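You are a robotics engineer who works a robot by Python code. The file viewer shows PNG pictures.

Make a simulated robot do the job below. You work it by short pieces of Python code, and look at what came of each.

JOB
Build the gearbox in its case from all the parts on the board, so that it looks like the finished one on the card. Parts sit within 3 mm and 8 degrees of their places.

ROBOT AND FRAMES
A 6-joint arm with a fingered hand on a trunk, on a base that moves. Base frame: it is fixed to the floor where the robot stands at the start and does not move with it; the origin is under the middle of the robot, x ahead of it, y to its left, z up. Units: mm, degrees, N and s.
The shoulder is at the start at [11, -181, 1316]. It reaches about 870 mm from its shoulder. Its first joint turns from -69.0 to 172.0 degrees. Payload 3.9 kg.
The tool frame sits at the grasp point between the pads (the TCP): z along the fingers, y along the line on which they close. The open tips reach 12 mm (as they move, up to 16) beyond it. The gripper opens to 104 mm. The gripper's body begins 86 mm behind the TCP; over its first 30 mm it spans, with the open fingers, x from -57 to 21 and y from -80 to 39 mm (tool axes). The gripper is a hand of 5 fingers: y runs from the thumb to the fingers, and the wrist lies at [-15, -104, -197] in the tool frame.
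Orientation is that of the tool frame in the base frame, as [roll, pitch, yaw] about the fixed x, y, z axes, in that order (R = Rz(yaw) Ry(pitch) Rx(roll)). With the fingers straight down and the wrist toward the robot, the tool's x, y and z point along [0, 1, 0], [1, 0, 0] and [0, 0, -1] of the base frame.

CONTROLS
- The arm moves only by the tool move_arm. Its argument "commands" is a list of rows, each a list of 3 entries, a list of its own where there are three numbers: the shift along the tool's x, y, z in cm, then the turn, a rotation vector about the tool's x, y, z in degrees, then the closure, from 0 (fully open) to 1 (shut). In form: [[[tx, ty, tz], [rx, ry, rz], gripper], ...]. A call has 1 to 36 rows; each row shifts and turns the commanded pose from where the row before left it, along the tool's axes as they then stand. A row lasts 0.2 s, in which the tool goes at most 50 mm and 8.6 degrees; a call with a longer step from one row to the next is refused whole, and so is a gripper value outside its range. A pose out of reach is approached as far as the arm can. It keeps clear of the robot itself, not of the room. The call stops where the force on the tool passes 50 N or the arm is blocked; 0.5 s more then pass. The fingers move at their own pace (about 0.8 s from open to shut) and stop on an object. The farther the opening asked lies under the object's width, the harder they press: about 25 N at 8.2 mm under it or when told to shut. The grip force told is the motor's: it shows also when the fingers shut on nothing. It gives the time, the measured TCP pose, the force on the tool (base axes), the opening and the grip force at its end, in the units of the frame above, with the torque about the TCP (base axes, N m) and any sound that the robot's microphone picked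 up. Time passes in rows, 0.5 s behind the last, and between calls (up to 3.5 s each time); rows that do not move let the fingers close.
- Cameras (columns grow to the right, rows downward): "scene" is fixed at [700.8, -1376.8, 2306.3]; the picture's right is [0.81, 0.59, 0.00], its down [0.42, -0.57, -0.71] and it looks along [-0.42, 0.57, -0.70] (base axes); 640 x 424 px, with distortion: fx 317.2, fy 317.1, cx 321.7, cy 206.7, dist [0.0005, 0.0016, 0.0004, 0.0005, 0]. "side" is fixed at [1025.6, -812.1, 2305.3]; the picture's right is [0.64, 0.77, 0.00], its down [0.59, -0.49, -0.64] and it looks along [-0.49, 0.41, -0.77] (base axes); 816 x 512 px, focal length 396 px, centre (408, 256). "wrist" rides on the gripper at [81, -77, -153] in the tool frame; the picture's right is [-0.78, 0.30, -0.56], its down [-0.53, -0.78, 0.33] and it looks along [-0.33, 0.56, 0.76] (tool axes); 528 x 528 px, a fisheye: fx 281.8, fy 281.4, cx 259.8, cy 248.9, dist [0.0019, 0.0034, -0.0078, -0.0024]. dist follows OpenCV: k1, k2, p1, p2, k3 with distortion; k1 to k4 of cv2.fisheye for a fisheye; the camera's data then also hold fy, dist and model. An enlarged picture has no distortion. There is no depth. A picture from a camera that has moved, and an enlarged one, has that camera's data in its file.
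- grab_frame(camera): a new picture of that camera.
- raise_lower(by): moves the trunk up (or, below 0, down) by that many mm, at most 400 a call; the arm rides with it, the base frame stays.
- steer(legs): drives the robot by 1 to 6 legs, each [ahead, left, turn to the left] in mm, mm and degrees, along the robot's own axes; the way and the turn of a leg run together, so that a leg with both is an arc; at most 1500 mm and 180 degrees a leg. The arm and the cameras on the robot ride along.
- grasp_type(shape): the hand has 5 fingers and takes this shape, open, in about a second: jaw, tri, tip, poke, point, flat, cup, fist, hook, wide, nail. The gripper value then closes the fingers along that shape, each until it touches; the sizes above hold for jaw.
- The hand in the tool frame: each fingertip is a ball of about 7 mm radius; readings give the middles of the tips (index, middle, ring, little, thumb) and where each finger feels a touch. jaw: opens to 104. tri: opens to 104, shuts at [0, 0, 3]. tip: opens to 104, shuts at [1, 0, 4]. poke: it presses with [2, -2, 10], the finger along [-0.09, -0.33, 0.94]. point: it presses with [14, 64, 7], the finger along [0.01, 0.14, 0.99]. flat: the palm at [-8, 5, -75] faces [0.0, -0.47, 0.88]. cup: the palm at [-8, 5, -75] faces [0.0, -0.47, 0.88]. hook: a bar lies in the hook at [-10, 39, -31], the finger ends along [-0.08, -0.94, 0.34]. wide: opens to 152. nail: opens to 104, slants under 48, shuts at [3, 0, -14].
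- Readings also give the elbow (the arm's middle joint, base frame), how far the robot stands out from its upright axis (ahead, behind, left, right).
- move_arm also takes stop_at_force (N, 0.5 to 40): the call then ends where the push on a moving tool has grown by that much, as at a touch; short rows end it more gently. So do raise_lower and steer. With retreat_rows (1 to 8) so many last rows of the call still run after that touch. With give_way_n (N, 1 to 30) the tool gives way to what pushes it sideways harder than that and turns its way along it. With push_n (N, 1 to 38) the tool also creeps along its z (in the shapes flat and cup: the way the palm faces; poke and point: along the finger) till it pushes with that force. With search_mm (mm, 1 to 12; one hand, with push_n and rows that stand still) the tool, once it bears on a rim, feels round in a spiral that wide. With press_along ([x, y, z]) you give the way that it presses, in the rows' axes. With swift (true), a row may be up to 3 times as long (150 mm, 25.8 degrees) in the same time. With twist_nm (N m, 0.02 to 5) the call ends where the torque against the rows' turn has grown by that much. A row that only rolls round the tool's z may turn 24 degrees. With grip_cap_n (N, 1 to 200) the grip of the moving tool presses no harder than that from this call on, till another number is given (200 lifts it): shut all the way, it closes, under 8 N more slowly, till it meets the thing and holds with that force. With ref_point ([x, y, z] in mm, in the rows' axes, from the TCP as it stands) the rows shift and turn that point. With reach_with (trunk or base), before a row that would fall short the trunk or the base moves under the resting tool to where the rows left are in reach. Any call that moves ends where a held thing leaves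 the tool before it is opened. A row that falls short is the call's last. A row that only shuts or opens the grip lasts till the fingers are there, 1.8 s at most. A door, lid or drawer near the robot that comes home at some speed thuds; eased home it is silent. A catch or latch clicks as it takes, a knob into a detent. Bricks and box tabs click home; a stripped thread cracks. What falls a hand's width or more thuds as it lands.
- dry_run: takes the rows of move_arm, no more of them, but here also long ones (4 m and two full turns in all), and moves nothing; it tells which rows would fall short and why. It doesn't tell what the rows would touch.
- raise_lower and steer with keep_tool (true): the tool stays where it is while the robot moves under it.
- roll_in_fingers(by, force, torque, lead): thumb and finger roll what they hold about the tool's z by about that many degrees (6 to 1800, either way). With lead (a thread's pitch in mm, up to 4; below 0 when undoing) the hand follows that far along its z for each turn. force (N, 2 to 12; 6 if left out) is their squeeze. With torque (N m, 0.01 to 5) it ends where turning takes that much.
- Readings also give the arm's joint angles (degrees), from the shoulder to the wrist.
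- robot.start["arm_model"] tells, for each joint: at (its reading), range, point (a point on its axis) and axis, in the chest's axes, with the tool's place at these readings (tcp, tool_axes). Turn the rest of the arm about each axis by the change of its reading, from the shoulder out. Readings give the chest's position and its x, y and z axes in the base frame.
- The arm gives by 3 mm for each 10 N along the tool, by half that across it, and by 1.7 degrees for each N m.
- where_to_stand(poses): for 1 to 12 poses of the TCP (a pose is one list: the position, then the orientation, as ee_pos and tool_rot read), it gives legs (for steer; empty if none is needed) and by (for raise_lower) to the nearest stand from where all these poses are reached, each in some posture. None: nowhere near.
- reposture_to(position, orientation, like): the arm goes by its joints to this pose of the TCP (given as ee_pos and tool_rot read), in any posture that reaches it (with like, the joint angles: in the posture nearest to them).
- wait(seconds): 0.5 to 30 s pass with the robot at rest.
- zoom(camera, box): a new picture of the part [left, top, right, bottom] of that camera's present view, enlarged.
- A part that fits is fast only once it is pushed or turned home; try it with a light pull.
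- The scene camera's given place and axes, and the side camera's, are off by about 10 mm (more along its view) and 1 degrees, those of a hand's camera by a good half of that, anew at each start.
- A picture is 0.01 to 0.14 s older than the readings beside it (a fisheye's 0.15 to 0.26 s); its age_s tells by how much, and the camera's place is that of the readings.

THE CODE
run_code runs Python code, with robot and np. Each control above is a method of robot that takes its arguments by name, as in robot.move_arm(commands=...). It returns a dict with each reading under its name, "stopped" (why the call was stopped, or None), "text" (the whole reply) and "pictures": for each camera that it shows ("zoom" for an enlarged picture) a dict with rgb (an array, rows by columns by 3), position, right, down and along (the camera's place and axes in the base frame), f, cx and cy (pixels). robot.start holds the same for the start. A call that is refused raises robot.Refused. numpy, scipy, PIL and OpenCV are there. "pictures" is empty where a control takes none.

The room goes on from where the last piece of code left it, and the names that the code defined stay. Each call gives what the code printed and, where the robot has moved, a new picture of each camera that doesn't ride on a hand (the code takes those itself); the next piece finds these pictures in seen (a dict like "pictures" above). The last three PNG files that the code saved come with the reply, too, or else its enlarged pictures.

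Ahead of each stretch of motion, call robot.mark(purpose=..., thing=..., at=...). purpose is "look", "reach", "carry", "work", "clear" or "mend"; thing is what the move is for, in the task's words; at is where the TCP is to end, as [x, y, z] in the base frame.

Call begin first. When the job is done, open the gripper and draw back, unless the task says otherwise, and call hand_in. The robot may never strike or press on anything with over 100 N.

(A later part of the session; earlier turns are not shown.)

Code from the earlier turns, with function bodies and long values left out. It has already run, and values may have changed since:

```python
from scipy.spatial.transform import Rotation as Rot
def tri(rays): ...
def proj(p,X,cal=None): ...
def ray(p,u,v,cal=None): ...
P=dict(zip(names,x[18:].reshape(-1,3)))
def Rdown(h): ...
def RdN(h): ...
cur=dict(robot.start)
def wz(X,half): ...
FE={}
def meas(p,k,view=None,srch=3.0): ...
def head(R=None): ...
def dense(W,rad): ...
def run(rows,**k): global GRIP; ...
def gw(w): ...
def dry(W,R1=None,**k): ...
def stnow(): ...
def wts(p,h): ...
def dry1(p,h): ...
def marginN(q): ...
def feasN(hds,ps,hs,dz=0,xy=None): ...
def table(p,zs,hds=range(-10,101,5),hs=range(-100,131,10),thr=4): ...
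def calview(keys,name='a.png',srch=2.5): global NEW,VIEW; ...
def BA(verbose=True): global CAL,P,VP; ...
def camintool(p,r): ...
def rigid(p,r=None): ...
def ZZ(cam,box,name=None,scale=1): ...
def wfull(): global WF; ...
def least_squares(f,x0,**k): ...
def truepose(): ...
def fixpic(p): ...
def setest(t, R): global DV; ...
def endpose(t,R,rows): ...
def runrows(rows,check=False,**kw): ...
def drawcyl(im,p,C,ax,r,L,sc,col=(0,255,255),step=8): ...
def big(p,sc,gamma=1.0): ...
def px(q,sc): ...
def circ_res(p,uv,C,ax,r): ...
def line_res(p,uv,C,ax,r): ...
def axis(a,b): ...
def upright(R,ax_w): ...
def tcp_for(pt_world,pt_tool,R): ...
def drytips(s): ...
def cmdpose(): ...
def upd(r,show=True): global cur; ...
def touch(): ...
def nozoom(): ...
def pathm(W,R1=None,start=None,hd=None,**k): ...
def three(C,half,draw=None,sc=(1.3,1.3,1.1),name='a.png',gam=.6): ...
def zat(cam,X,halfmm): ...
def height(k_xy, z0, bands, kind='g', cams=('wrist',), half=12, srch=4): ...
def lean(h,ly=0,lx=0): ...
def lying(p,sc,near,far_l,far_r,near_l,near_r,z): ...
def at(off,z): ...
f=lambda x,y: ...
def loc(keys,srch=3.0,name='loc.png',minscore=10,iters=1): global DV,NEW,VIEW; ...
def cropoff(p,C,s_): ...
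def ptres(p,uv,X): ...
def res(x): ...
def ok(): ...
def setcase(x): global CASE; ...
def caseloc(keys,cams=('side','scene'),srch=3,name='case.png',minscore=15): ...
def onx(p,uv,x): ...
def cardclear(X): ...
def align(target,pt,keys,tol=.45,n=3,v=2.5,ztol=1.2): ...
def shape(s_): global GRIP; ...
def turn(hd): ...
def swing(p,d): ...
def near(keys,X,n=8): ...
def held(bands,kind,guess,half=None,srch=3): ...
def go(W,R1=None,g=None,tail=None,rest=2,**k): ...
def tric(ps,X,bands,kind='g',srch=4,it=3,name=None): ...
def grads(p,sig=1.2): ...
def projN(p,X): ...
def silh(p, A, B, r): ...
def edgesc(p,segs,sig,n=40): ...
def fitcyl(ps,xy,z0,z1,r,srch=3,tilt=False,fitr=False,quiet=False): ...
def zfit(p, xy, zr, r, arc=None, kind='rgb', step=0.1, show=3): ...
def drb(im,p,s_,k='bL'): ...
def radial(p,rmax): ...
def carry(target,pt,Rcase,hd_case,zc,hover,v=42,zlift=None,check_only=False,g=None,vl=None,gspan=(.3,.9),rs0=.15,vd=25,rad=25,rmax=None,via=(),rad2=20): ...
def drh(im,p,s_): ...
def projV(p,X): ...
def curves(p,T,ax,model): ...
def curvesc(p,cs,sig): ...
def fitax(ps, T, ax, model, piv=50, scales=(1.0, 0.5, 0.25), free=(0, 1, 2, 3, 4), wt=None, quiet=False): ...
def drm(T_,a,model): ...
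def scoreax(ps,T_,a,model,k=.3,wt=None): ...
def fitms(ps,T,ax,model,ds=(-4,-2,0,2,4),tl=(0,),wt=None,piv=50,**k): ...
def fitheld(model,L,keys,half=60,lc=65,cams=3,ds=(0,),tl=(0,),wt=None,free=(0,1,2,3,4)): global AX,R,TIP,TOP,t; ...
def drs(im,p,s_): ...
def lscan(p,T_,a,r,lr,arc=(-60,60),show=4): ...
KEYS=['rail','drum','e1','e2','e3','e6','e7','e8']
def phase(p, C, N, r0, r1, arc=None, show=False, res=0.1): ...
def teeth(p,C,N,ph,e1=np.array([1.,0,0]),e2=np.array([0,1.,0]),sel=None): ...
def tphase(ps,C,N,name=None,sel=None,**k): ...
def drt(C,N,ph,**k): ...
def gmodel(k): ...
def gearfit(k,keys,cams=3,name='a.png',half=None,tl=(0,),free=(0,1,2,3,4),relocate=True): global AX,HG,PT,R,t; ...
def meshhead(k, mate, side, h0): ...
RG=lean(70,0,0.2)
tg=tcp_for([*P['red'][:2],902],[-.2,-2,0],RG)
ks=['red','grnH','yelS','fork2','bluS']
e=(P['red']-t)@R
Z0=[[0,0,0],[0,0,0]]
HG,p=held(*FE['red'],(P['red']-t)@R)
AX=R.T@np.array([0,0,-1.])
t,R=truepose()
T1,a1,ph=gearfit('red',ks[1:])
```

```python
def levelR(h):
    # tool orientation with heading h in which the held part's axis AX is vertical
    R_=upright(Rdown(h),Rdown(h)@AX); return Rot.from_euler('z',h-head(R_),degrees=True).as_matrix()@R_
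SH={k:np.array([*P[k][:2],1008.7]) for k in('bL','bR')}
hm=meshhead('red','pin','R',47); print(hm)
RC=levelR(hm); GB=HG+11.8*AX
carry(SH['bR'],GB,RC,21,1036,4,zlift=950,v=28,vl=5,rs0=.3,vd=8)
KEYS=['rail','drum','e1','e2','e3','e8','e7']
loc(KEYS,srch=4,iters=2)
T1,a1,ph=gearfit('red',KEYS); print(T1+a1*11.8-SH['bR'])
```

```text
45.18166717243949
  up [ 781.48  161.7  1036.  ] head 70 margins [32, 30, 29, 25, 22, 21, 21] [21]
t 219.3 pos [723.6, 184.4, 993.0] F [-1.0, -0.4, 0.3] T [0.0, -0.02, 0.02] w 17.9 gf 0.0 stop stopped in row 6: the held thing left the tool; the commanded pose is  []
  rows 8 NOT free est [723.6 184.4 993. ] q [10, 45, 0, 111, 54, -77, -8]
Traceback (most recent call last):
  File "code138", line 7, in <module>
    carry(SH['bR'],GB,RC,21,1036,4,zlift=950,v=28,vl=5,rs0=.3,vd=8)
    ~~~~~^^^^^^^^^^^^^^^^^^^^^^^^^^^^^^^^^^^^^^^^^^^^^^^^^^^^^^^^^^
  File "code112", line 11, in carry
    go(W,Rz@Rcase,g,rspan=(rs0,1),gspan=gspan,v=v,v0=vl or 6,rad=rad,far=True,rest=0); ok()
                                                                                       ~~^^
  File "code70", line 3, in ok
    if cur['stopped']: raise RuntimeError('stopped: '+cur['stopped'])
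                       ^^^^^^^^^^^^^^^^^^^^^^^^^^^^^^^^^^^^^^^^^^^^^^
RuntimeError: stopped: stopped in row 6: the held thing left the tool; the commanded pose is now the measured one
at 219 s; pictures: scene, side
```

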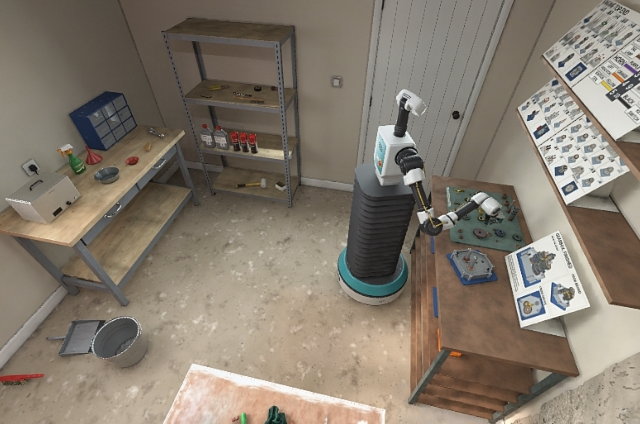

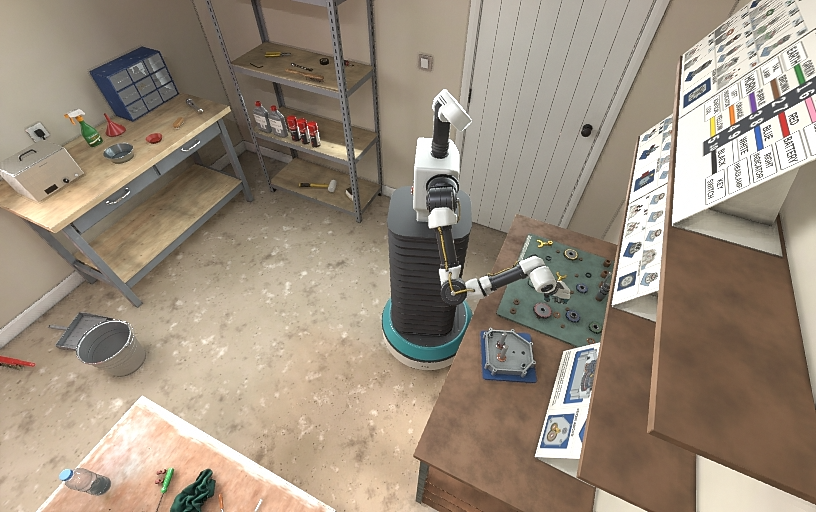

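```python
print(cur['text'])
C=np.array([710,180,900.])
ps=three(C,95,None)
```

```text
time_s: 219.3
ee_pos: [723.6, 184.4, 993.0]
tool_rot: [179.8, 0.6, 159.9]
wrist_force: [-1.0, -0.4, 0.3]
torque: [0.0, -0.02, 0.02]
gripper_width: 17.9
grasp_force: 0.0
shape: tri
fingertips: [[8.4, 16.3, 3.9], [-8.1, 16.6, 4.3], [-24.3, -7.0, -55.7], [-36.3, -9.0, -62.1], [0.2, -13.5, 2.7]]
joint angles: [9.9, 45.1, 0.0, 111.3, 54.2, -77.3, -7.7]
elbow: [486.8, -128.5, 1088.9]
joints allow a turn about the tool's z of: [120.0, -60.0]
trunk travel left (down, up): [-418.0, 40.0]
robot x, y, heading: [132.2, 104.9, 45.5]
stands out: [527.0, 324.0, 284.0, 494.0]
chest position: [117.9, 80.8, 1315.2]
chest axes: [[0.6995, 0.7146, -0.0053], [-0.7146, 0.6996, 0.0031], [0.0059, 0.0016, 1.0]]
stopped in row 6: the held thing left the tool; the commanded pose is now the measured one
at 220 s; pictures: a.png
```

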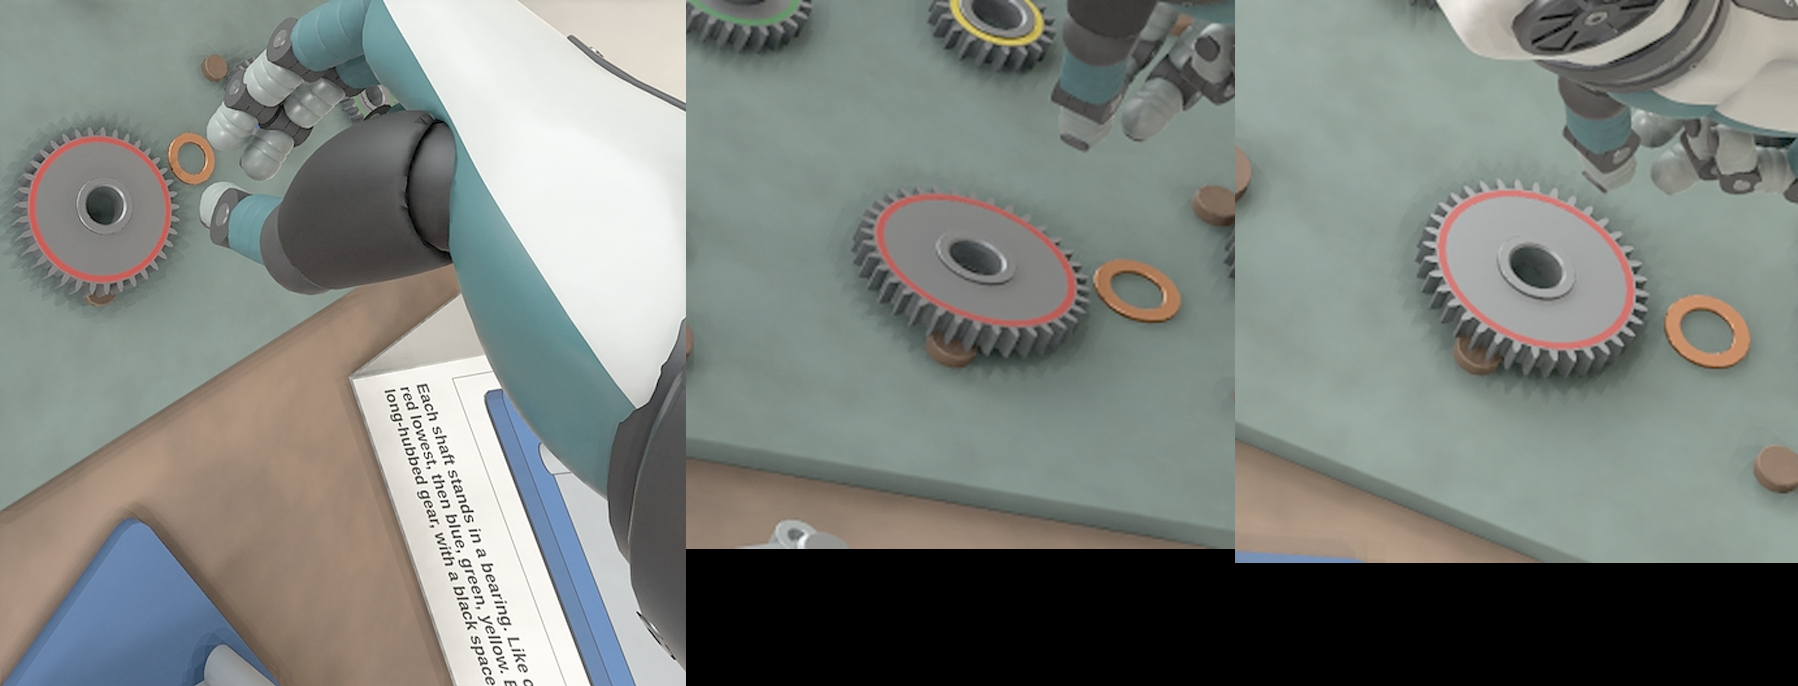

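```python
t,R=loc(['grnH','yelS','fork2','bluS','wash1'],name=None)
X=tri([ray(ps[0],103/1.3,207/1.3),ray(ps[2],(1536-1235)/1.1+ (proj(ps[2],C)[0]-ps[2]['rgb'].shape[0]/2),264/1.1)]); print(X)
X=X[0]-[0,0,1]
pz=[fixpic(wz(X,48)),zat('scene',X,48),zat('side',X,48)]
M=gmodel('red')
T1,a1=fitax(pz,X,np.array([0.01,-.07,-1])/1.0025,M,piv=0,scales=(1.5,.6,.25))
TR,AR=T1,a1
o=meas(zat('side',P['wash1'],25),'wash1'); print('washer',o['Y']-P['wash1'],o['s'])
print('pad dir',np.degrees(np.arctan2(*(P['pad5']-T1)[1::-1])),np.linalg.norm((P['pad5']-T1)[:2]),'washer dir',np.degrees(np.arctan2(*(P['wash1']-T1)[1::-1])),np.linalg.norm((P['wash1']-T1)[:2]))
print(table(T1,[903,1000],hds=range(20,65,5)))
_=three(T1,55,drm(T1,a1,M))
```

```text
loc [724.83 184.16 991.29] off [ 1.23 -0.24 -1.71] tilt [0.64 0.02] head 69.84 grnH:0.04 yelS:0.03 fork2:0.03 bluS:0.02 wash1:0.06
(array([710.55, 186.45, 904.85]), [np.float64(0.7278426368248848), np.float64(0.7278426368248171)])
fit top [711.68 186.56 903.95] tilt [ 0.86 -5.46] score 48.2
washer [0.   0.28 0.  ] 113.25056316027694
pad dir -80.46327194804876 35.13993761772866 washer dir 33.827319585427965 59.71758802582815
 20:[90,110] 25:[-70,100]* 30:[70,110] 35:[50,110] 40:[30,120] 45:[10,130] 50:[-20,130] 55:[-10,130]* 60:[-10,0]
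at 220 s; pictures: a.png
```

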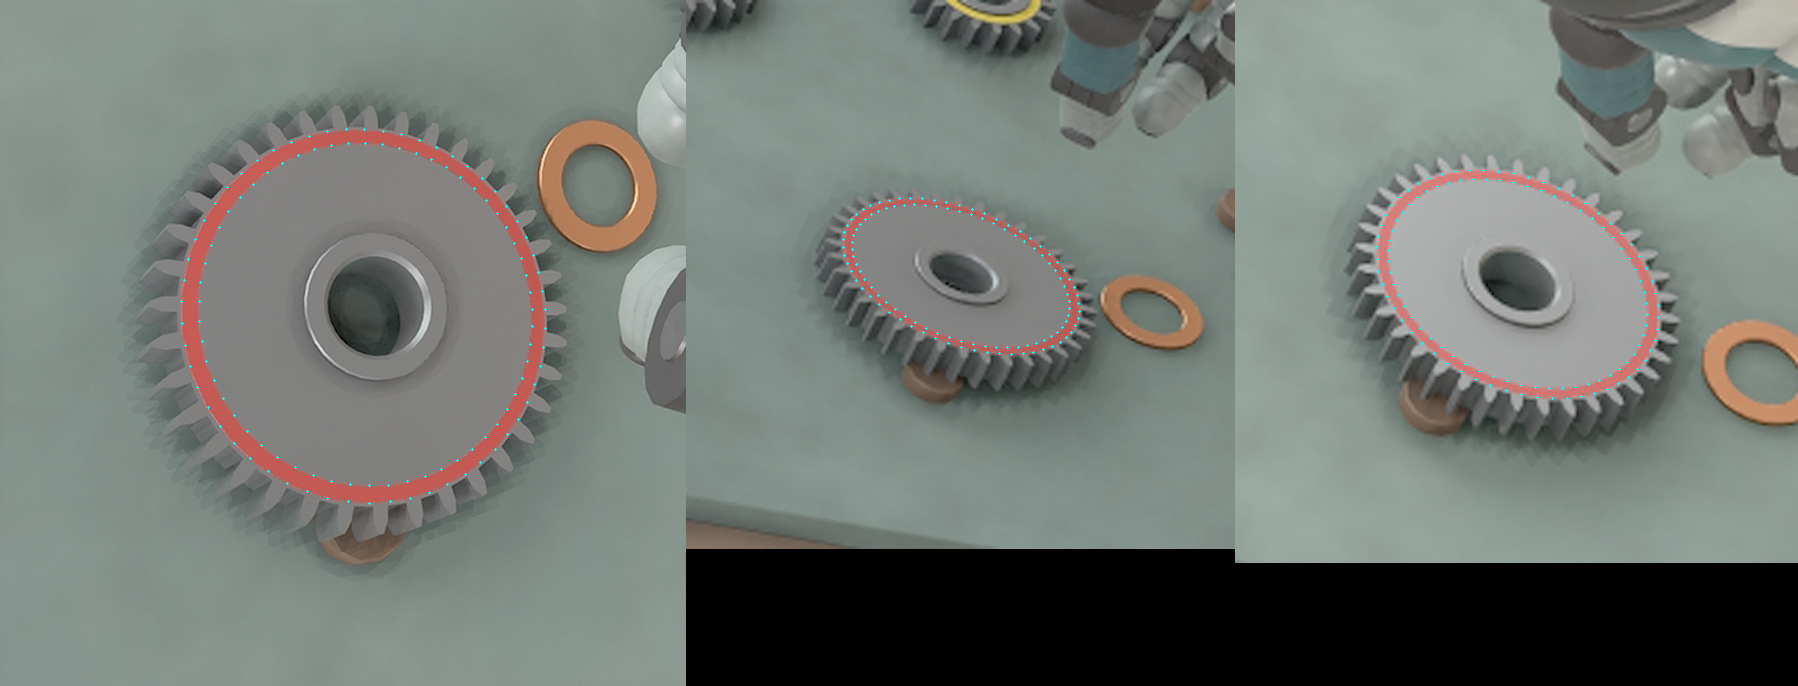

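```python
def alongR(h,ax):
    R_=Rdown(h); v=np.cross(R_[:,2],ax); R_=Rot.from_rotvec(v/np.linalg.norm(v)*np.arcsin(np.linalg.norm(v))).as_matrix()@R_
    return Rot.from_euler('z',h-head(R_),degrees=True).as_matrix()@R_
for h in(-3,3):
    RG=alongR(h,AR); tg=tcp_for(TR,[-.3,0,-1.5],RG)
    print(h,tg,[np.round(tg+RG@np.array(q),1).tolist() for q in([9,47,4],[-9,47,4],[0,-48,3])])
    t,R=truepose()
    for hd in(45.5,48,50,52):
        print(hd,pathm([tg+[0,0,30],tg],RG,start=(t,R),hd=hd,rspan=(0,.7)))
```

```text
-3 [711.72 186.72 902.43] [[759.2, 192.8, 898.5], [758.2, 174.9, 900.2], [663.8, 188.9, 898.5]]
45.5 [29, 31, 30, 30, 31, 23, 15, 8, 2, -3, -5, -5]
48 [21, 25, 28, 28, 29, 30, 24, 16, 10, 4, 2, 1]
50 [12, 17, 23, 27, 27, 29, 28, 24, 16, 10, 8, 7]
52 [-2, 6, 14, 21, 26, 27, 29, 26, 24, 17, 14, 13]
3 [711.69 186.72 902.43] [[758.2, 197.7, 898.1], [759.1, 179.8, 899.8], [663.8, 183.9, 899.0]]
45.5 [29, 31, 30, 30, 30, 21, 13, 6, 0, -2, -2]
48 [21, 25, 28, 28, 29, 30, 22, 14, 8, 5, 5]
50 [12, 18, 24, 27, 28, 29, 28, 22, 15, 12, 11]
52 [-1, 7, 15, 23, 26, 28, 29, 26, 22, 18, 17]
at 220 s; pictures: none, as the robot has not moved
```

```python
RG=alongR(-2,AR); tg=tcp_for(TR,[-.3,0,-.3],RG)
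robot.mark(purpose='mend',thing='red gear',at=np.round(tg,1).tolist())
turn(50.5)
go([tg+[0,0,45],tg+[0,0,14]],RG,g=gw(88),gspan=(0,.5),rspan=(0,.75),v=25,v1=5,rad=15,far=True,rest=3); ok()
ks=['grnH','yelS','wash1','bluH','fork2','bluS','grnS','wash2']
t,R=loc(ks,srch=4,iters=2)
pz=[fixpic(wz(TR,48))]
T1,a1=fitax(pz,TR,AR,M,piv=0,scales=(.8,.3),free=(0,1))
print(T1-TR,cur['fingertips'])
_=three(TR,62,drm(T1,a1,M))
```

```text
t 221.4 pos [715.4, 235.2, 991.6] F [-0.4, 0.7, 0.3] T [-0.05, 0.01, -0.01] w 0.0 gf 22.1 stop  []
  base [133.2, 107.6, 50.7]
t 224.6 pos [710.2, 188.6, 917.8] F [0.8, -0.1, -0.3] T [0.0, -0.05, -0.01] w 88.9 gf 0.0 stop  ['mean force: [-0.36, -0.18, 0.05]']
  rows 15 free est [711.69 186.83 917.63] q [8, 14, 0, 104, -19, -91, 47]
loc [711.33 186.3  917.42] off [ 1.13 -2.3  -0.38] tilt [ 0.92 -5.41] head -1.88 grnH:0.23 yelS:0.25 wash1:0.25 bluH:0.10 bluS:0.26 grnS:0.26 wash2:0.31
fit top [711.83 186.43 903.95] tilt [ 0.86 -5.46] score 16.3
[ 0.15 -0.14  0.  ] [[9.4, 52.2, 3.9], [-9.0, 51.0, 4.3], [-25.3, -6.8, -54.8], [-35.8, -7.8, -63.2], [-0.2, -52.1, 2.3]]
at 225 s; pictures: scene, side, loc.png, a.png
```

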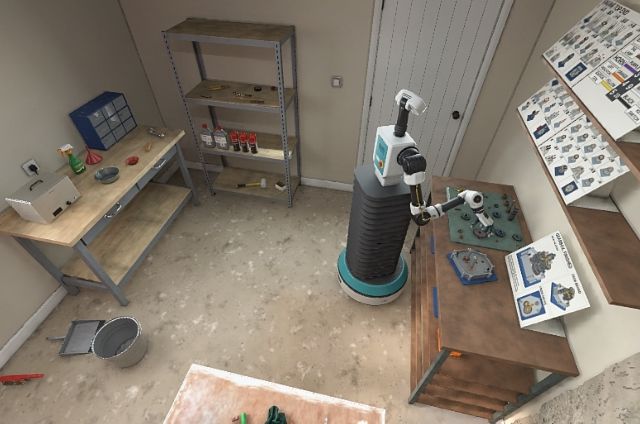

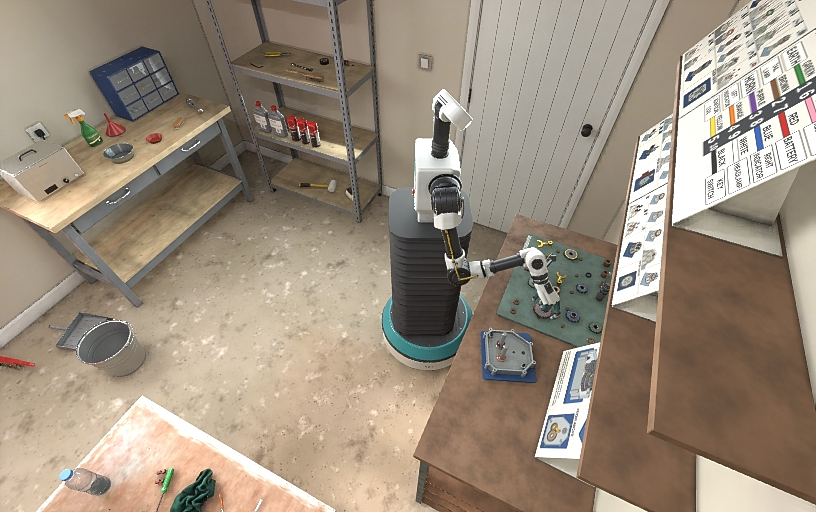

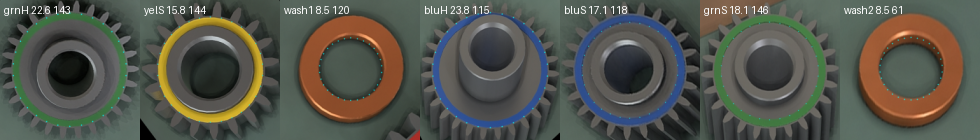

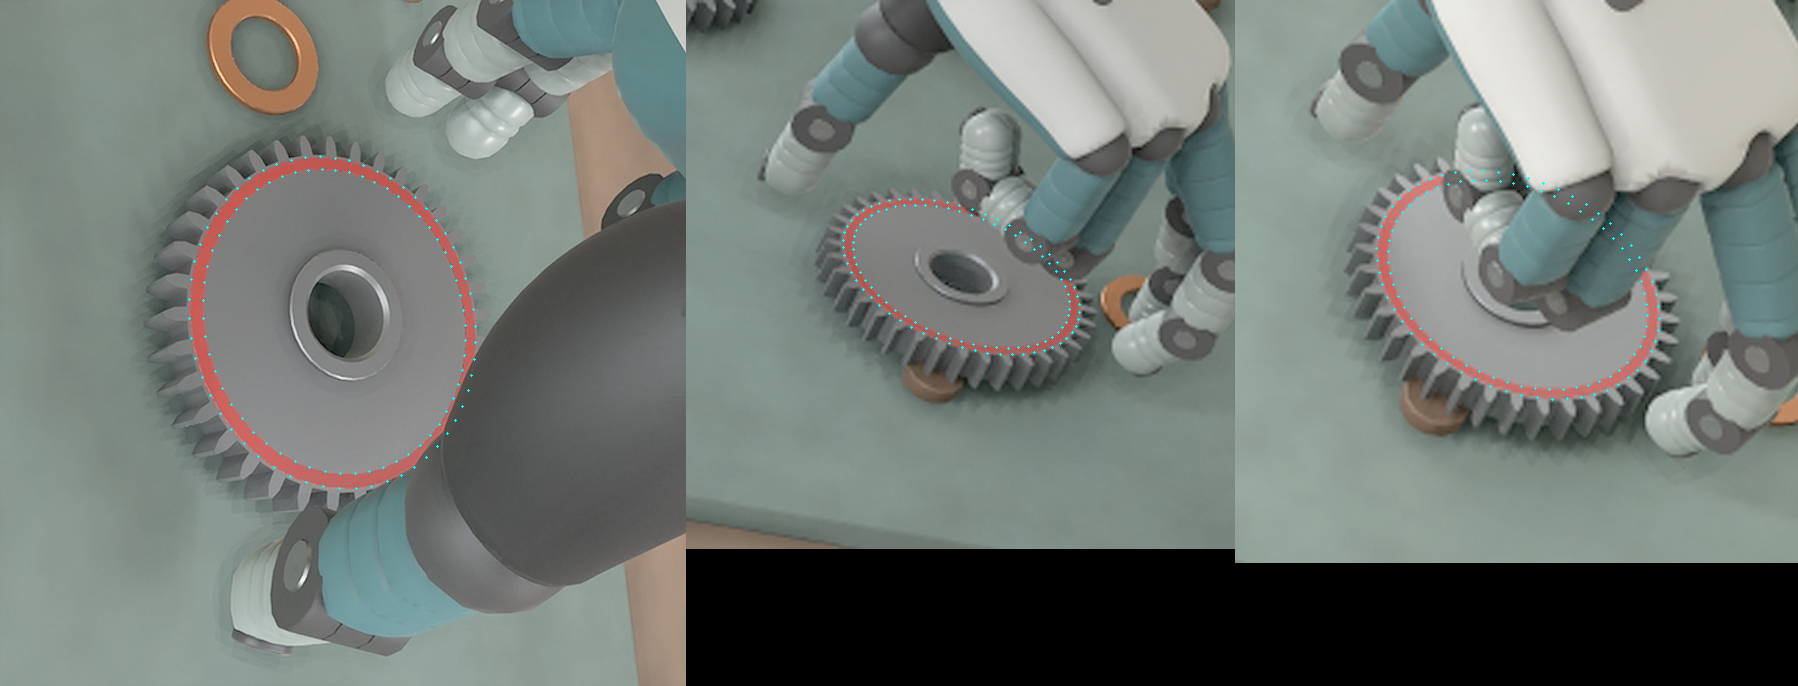

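```python
tg=tcp_for(T1,[-.3,0,-.2],RG)
go([tg+[0,0,7],tg],RG,v=6,v1=3,rad=3); ok()
runrows([Z0+[1.0],Z0+[1.0]],grip_cap_n=15); ok(); print(cur['fingertips'],cur['text'].split('mean force')[1][:30])
ks=['grnH','yelS','wash1','bluH','bluS','grnS']
T1,a1,ph=gearfit('red',ks,name=None,relocate=True) if (globals().update(HG=np.array([-.3,0,-.2]),AX=np.array([0,0,1.])) is None) else None
z0=t[2]
runrows([[[0,0,.06],[0,0,0],1.0]]*4+[Z0+[1.0]]*3,stop_at_force=12); print(cur['fingertips'])
T1,a1,ph=gearfit('red',ks); print('sunk',z0-t[2])
```

```text
t 225.6 pos [712.3, 187.8, 904.4] F [0.1, -0.4, -0.9] T [0.03, -0.02, 0.01] w 88.9 gf 0.0 stop  ['mean force: [-0.03, -0.32, 0.26]']
  rows 5 free est [711.85 186.71 903.73] q [7, 13, 0, 102, -20, -89, 49]
t 227.5 pos [712.5, 187.8, 904.5] F [0.4, -1.1, 0.5] T [-0.04, 0.02, -0.01] w 70.4 gf 15.0 stop  ['mean force: [0.05, 0.06, 0.15]', 'touch: [[7.9, 36.0, 3.6], [-8.2, 35.6, 4.0], -, -, [0.1, -38.8, 2.9]]']
  rows 2 free est [711.85 186.71 903.73] head -2.0 q [7, 13, 0, 102, -20, -89, 49]
[[9.6, 40.1, 4.7], [-8.8, 39.6, 4.5], [-23.5, -7.0, -62.9], [-35.3, -6.8, -67.9], [0.3, -43.0, 3.8]] : [0.05, 0.06, 0.15]
torque: [
loc [712.23 186.17 904.01] off [-0.27 -1.63 -0.49] tilt [ 0.82 -5.45] head -2.37 grnH:0.18 yelS:0.21 wash1:0.32 bluH:0.08 bluS:0.14 grnS:0.08
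  top [710.89 187.71 904.08] tilt [ 0.68 -5.44] [np.float64(13.0), np.float64(13.0), np.float64(12.4)]
phase red 3.70 of 10.00 contrast 1.76 [3.7]
HG [ 1.47 -1.4  -0.24] PT 6.07
t 229.1 pos [711.9, 186.8, 903.2] F [1.0, -0.4, 3.4] T [-0.01, -0.02, -0.03] w 70.0 gf 15.3 stop  ['mean force: [0.84, -0.02, 3.95]', 'touch: [[7.6, 36.2, 4.0], [-8.4, 34.8, 4.0], -, -, [-0.2, -39.0, 2.7]]']
  rows 7 NOT free est [711.63 185.17 902.71] head -2.4 q [7, 13, 0, 102, -20, -89, 49]
[[8.7, 39.1, 3.2], [-8.8, 39.6, 4.5], [-25.0, -4.5, -66.7], [-37.0, -6.2, -69.8], [0.0, -43.1, 2.9]]
loc [712.37 186.22 903.27] off [ 0.47 -0.58  0.07] tilt [ 0.95 -5.38] head -2.39 grnH:0.18 yelS:0.25 wash1:0.30 bluH:0.08 bluS:0.12 grnS:0.09
  top [710.82 187.67 904.07] tilt [ 0.49 -5.48] [np.float64(12.9), np.float64(13.0), np.float64(12.5)]
phase red 3.60 of 10.00 contrast 1.71 [3.7]
HG [ 1.3  -1.59 -0.96] PT 5.99
sunk 0.7358546088302091
at 229 s; pictures: scene, side, a.png
```

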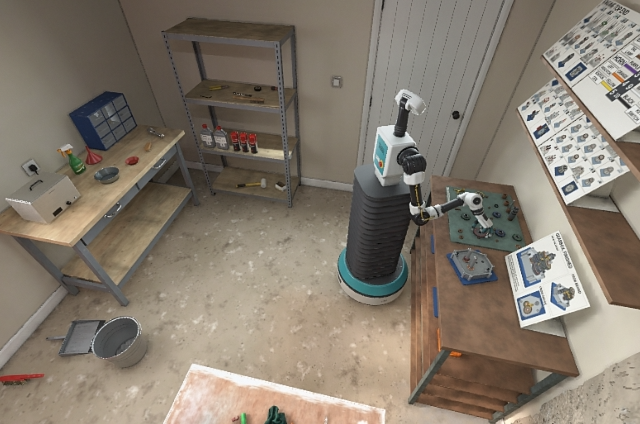

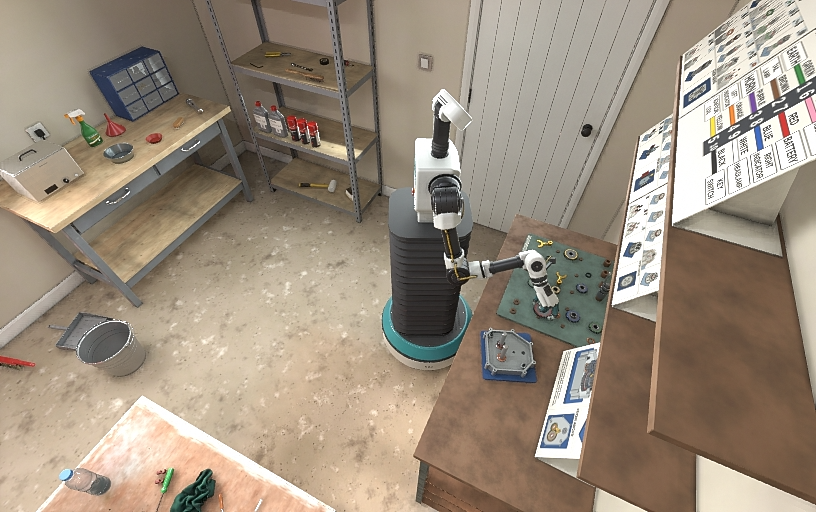

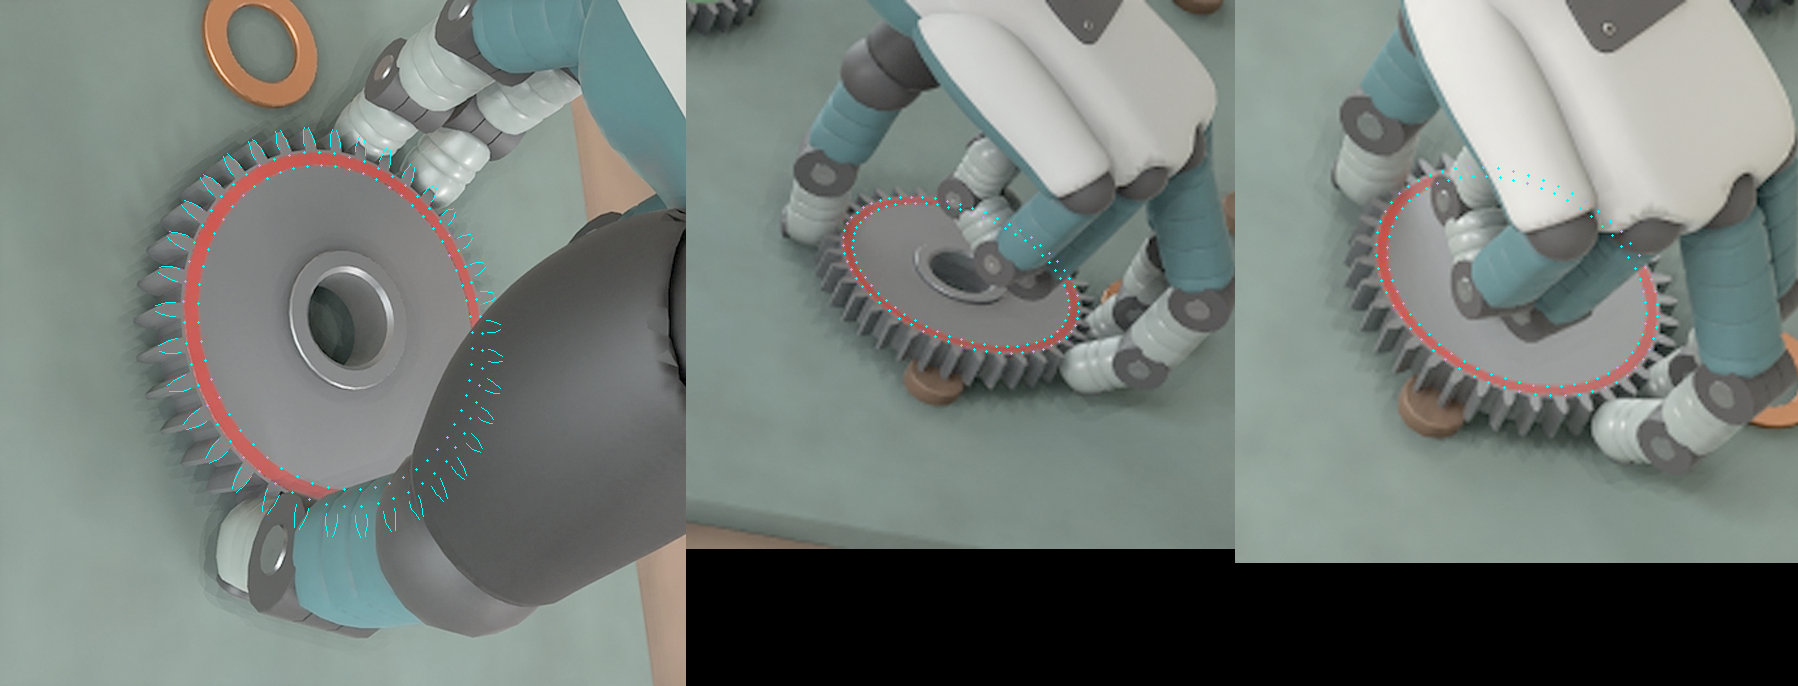

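```python
z0=t[2]
runrows([[[0,0,.05],[0,0,0],1.0]]*4+[Z0+[1.0]]*3,stop_at_force=12); print(cur['fingertips'])
T1,a1,ph=gearfit('red',ks); print('sunk',z0-t[2])
```

```text
t 230.7 pos [711.7, 186.8, 902.8] F [0.0, 0.3, 6.3] T [0.03, 0.02, -0.01] w 69.5 gf 15.2 stop  ['mean force: [0.04, 0.42, 5.27]', 'touch: [[7.9, 35.7, 3.2], [-8.0, 34.7, 4.0], -, -, [-0.1, -38.7, 3.2]]']
  rows 7 NOT free est [712.17 186.22 902.87] head -2.4 q [7, 13, 0, 102, -20, -89, 49]
[[8.7, 39.1, 3.2], [-8.8, 39.6, 4.5], [-25.0, -4.5, -66.7], [-37.0, -6.2, -69.8], [0.0, -43.1, 2.9]]
loc [712.35 186.26 902.85] off [ 0.65 -0.54  0.05] tilt [ 1.01 -5.36] head -2.36 grnH:0.18 yelS:0.24 wash1:0.31 bluH:0.07 bluS:0.17 grnS:0.12
  top [710.63 187.83 904.13] tilt [ 0.49 -5.12] [np.float64(12.8), np.float64(12.7), np.float64(12.8)]
phase red 3.65 of 10.00 contrast 1.75 [3.7]
HG [ 1.37 -1.75 -1.44] PT 6.01
sunk 0.4166789697508193
at 231 s; pictures: scene, side, a.png
```

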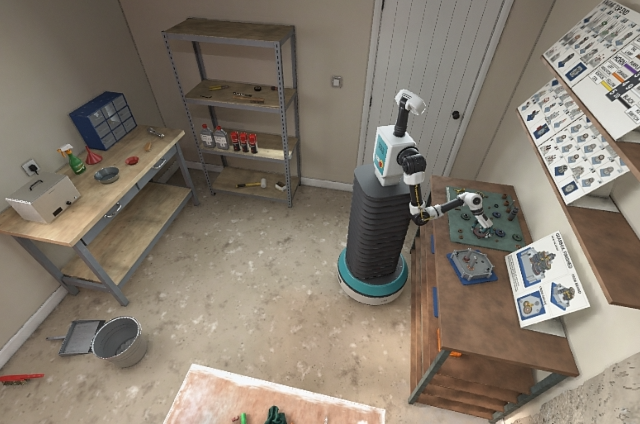

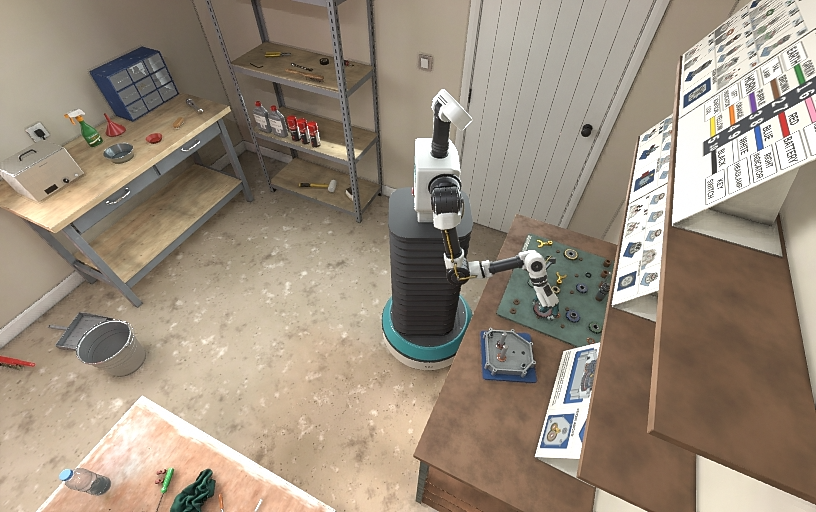

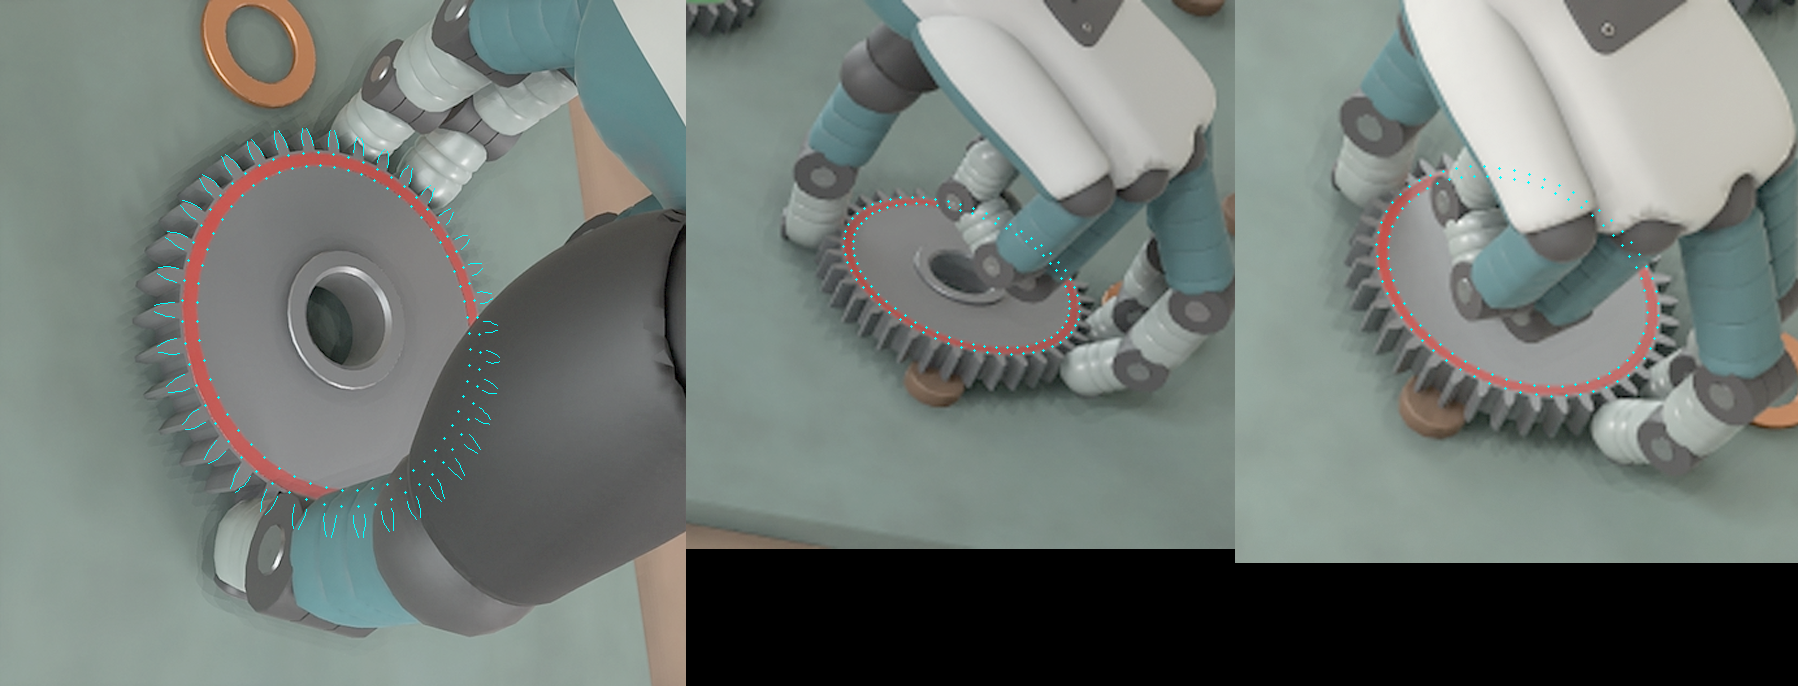

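```python
z0=t[2]
runrows([Z0+[1.0]]*7,push_n=11); print(cur['fingertips'])
T1,a1,ph=gearfit('red',ks); print('sunk',z0-t[2])
```

```text
t 232.3 pos [711.9, 187.6, 901.8] F [-1.2, 1.3, 11.9] T [0.04, 0.23, -0.01] w 69.6 gf 14.9 stop  ['mean force: [-0.34, 0.4, 9.83]', 'touch: [[8.0, 35.0, 3.8], [-7.9, 35.0, 3.9], -, -, [1.4, -41.4, 5.1]]']
  rows 7 NOT free est [712.55 187.06 901.85] head -2.4 q [7, 14, 0, 102, -19, -88, 49]
[[8.7, 39.1, 3.2], [-8.8, 39.6, 4.5], [-25.0, -4.5, -66.7], [-37.0, -6.2, -69.8], [0.0, -43.1, 2.9]]
loc [712.55 186.19 902.22] off [ 0.65 -1.41  0.42] tilt [ 0.88 -5.24] head -2.34 grnH:0.21 yelS:0.19 wash1:0.28 bluH:0.09 bluS:0.20 grnS:0.12
  top [710.9  187.8  903.91] tilt [ 0.72 -5.4 ] [np.float64(12.9), np.float64(13.0), np.float64(12.5)]
phase red 3.85 of 10.00 contrast 1.71 [3.8]
HG [ 1.38 -1.68 -1.86] PT 6.19
sunk 0.6380282081313453
at 232 s; pictures: scene, side, a.png
```

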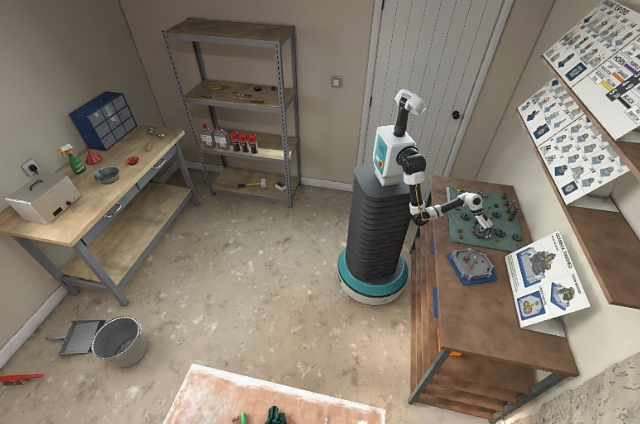

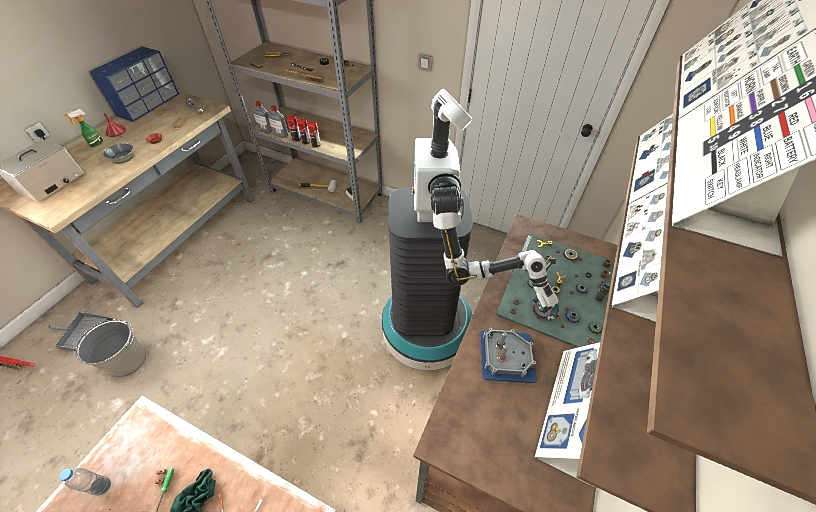

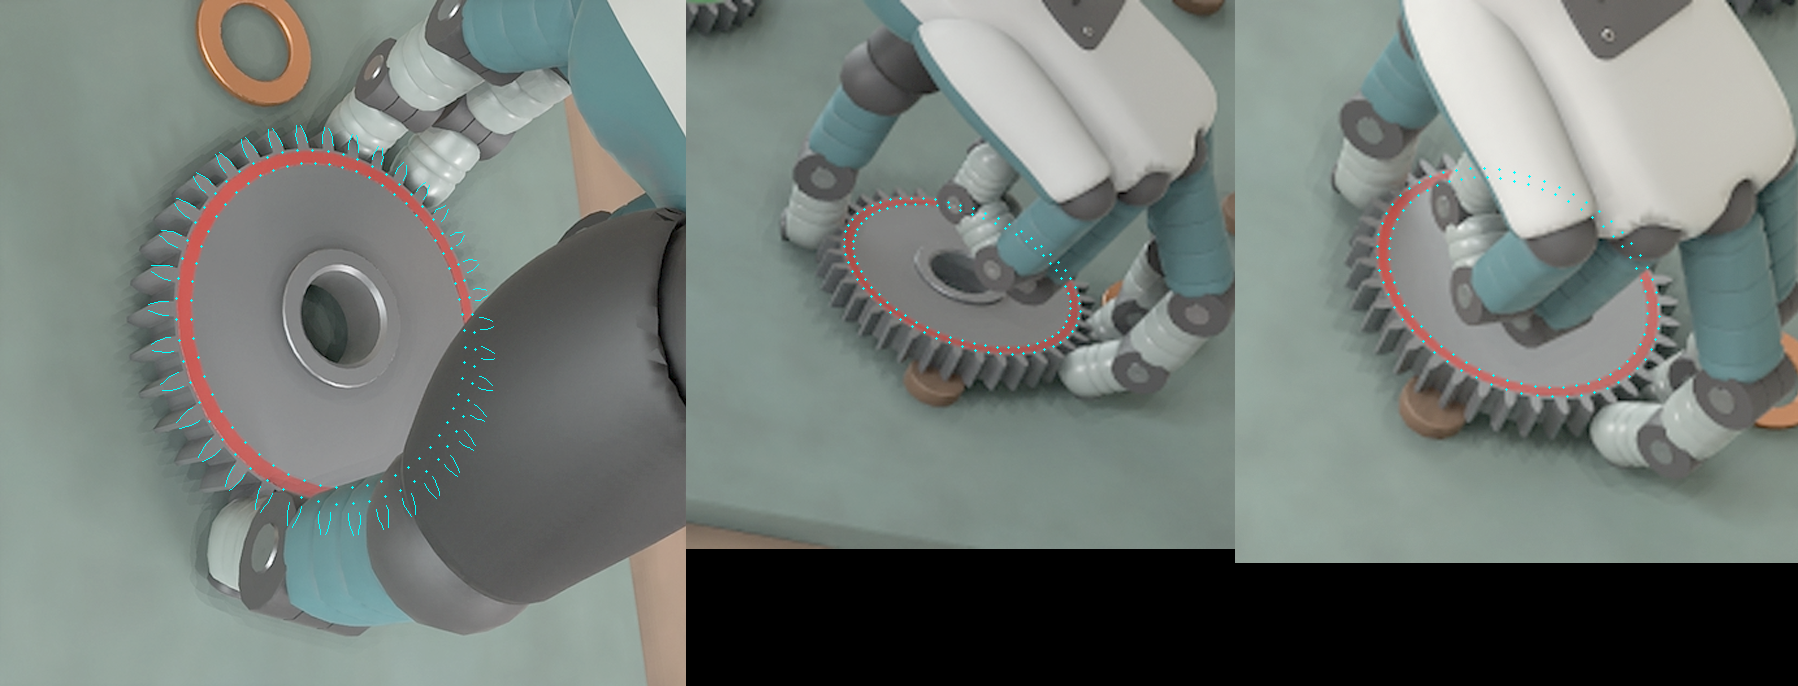

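```python
robot.mark(purpose='carry',thing='red gear',at=[748,-111,944])
up=lambda mm:(truepose()[1].T@np.array([0,0,mm/10.])).tolist()
runrows([[up(1),[0,0,0],1.0],Z0+[1.0],Z0+[1.0],Z0+[1.0]],grip_cap_n=36); ok(); print(cur['fingertips'])
t,R=truepose()
go([t+[0,0,16]],v=3,v0=1.5,check=False,rest=3); print(cur['fingertips']); ok()
T1,a1,ph=gearfit('red',ks)
```

```text
t 233.2 pos [711.9, 187.8, 901.6] F [-1.0, 0.5, 8.1] T [0.01, 0.15, 0.0] w 64.9 gf 25.8 stop  ['mean force: [-0.4, 0.01, 8.68]', 'touch: [[7.9, 35.1, 4.2], [-7.8, 34.7, 4.7], -, -, [0.3, -40.0, 4.2]]']
  rows 4 NOT free est [712.55 186.39 902.02] head -2.3 q [7, 14, 0, 102, -19, -89, 49]
[[8.6, 37.9, 4.5], [-9.6, 38.4, 4.2], [-25.0, -4.5, -66.7], [-37.0, -6.2, -69.8], [0.2, -41.8, 2.8]]
t 235.1 pos [710.9, 187.6, 912.4] F [0.0, -0.7, -3.8] T [0.02, -0.02, -0.03] w 65.0 gf 24.7 stop  ['mean force: [0.06, -0.31, -3.24]', 'touch: [[8.4, 34.8, 4.2], [-7.5, 35.3, 3.9], -, -, [-0.3, -39.4, 3.1]]']
  rows 9 NOT free est [710.9 187.6 912.4] q [8, 14, 0, 104, -19, -91, 48]
[[8.6, 37.9, 4.5], [-9.6, 38.4, 4.2], [-25.0, -4.5, -66.7], [-37.0, -6.2, -69.8], [0.2, -41.8, 2.8]]
loc [711.82 186.1  913.3 ] off [ 0.92 -1.5   0.9 ] tilt [ 0.81 -5.49] head -2.32 grnH:0.19 yelS:0.22 wash1:0.35 bluH:0.13 bluS:0.16 grnS:0.10
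  top [709.92 187.82 914.22] tilt [ 0.62 -5.1 ] [np.float64(12.8), np.float64(12.9), np.float64(12.5)]
phase red 3.36 of 10.00 contrast 1.70 [3.3]
HG [ 1.54 -1.95 -1.11] PT 5.68
at 235 s; pictures: scene, side, a.png
```

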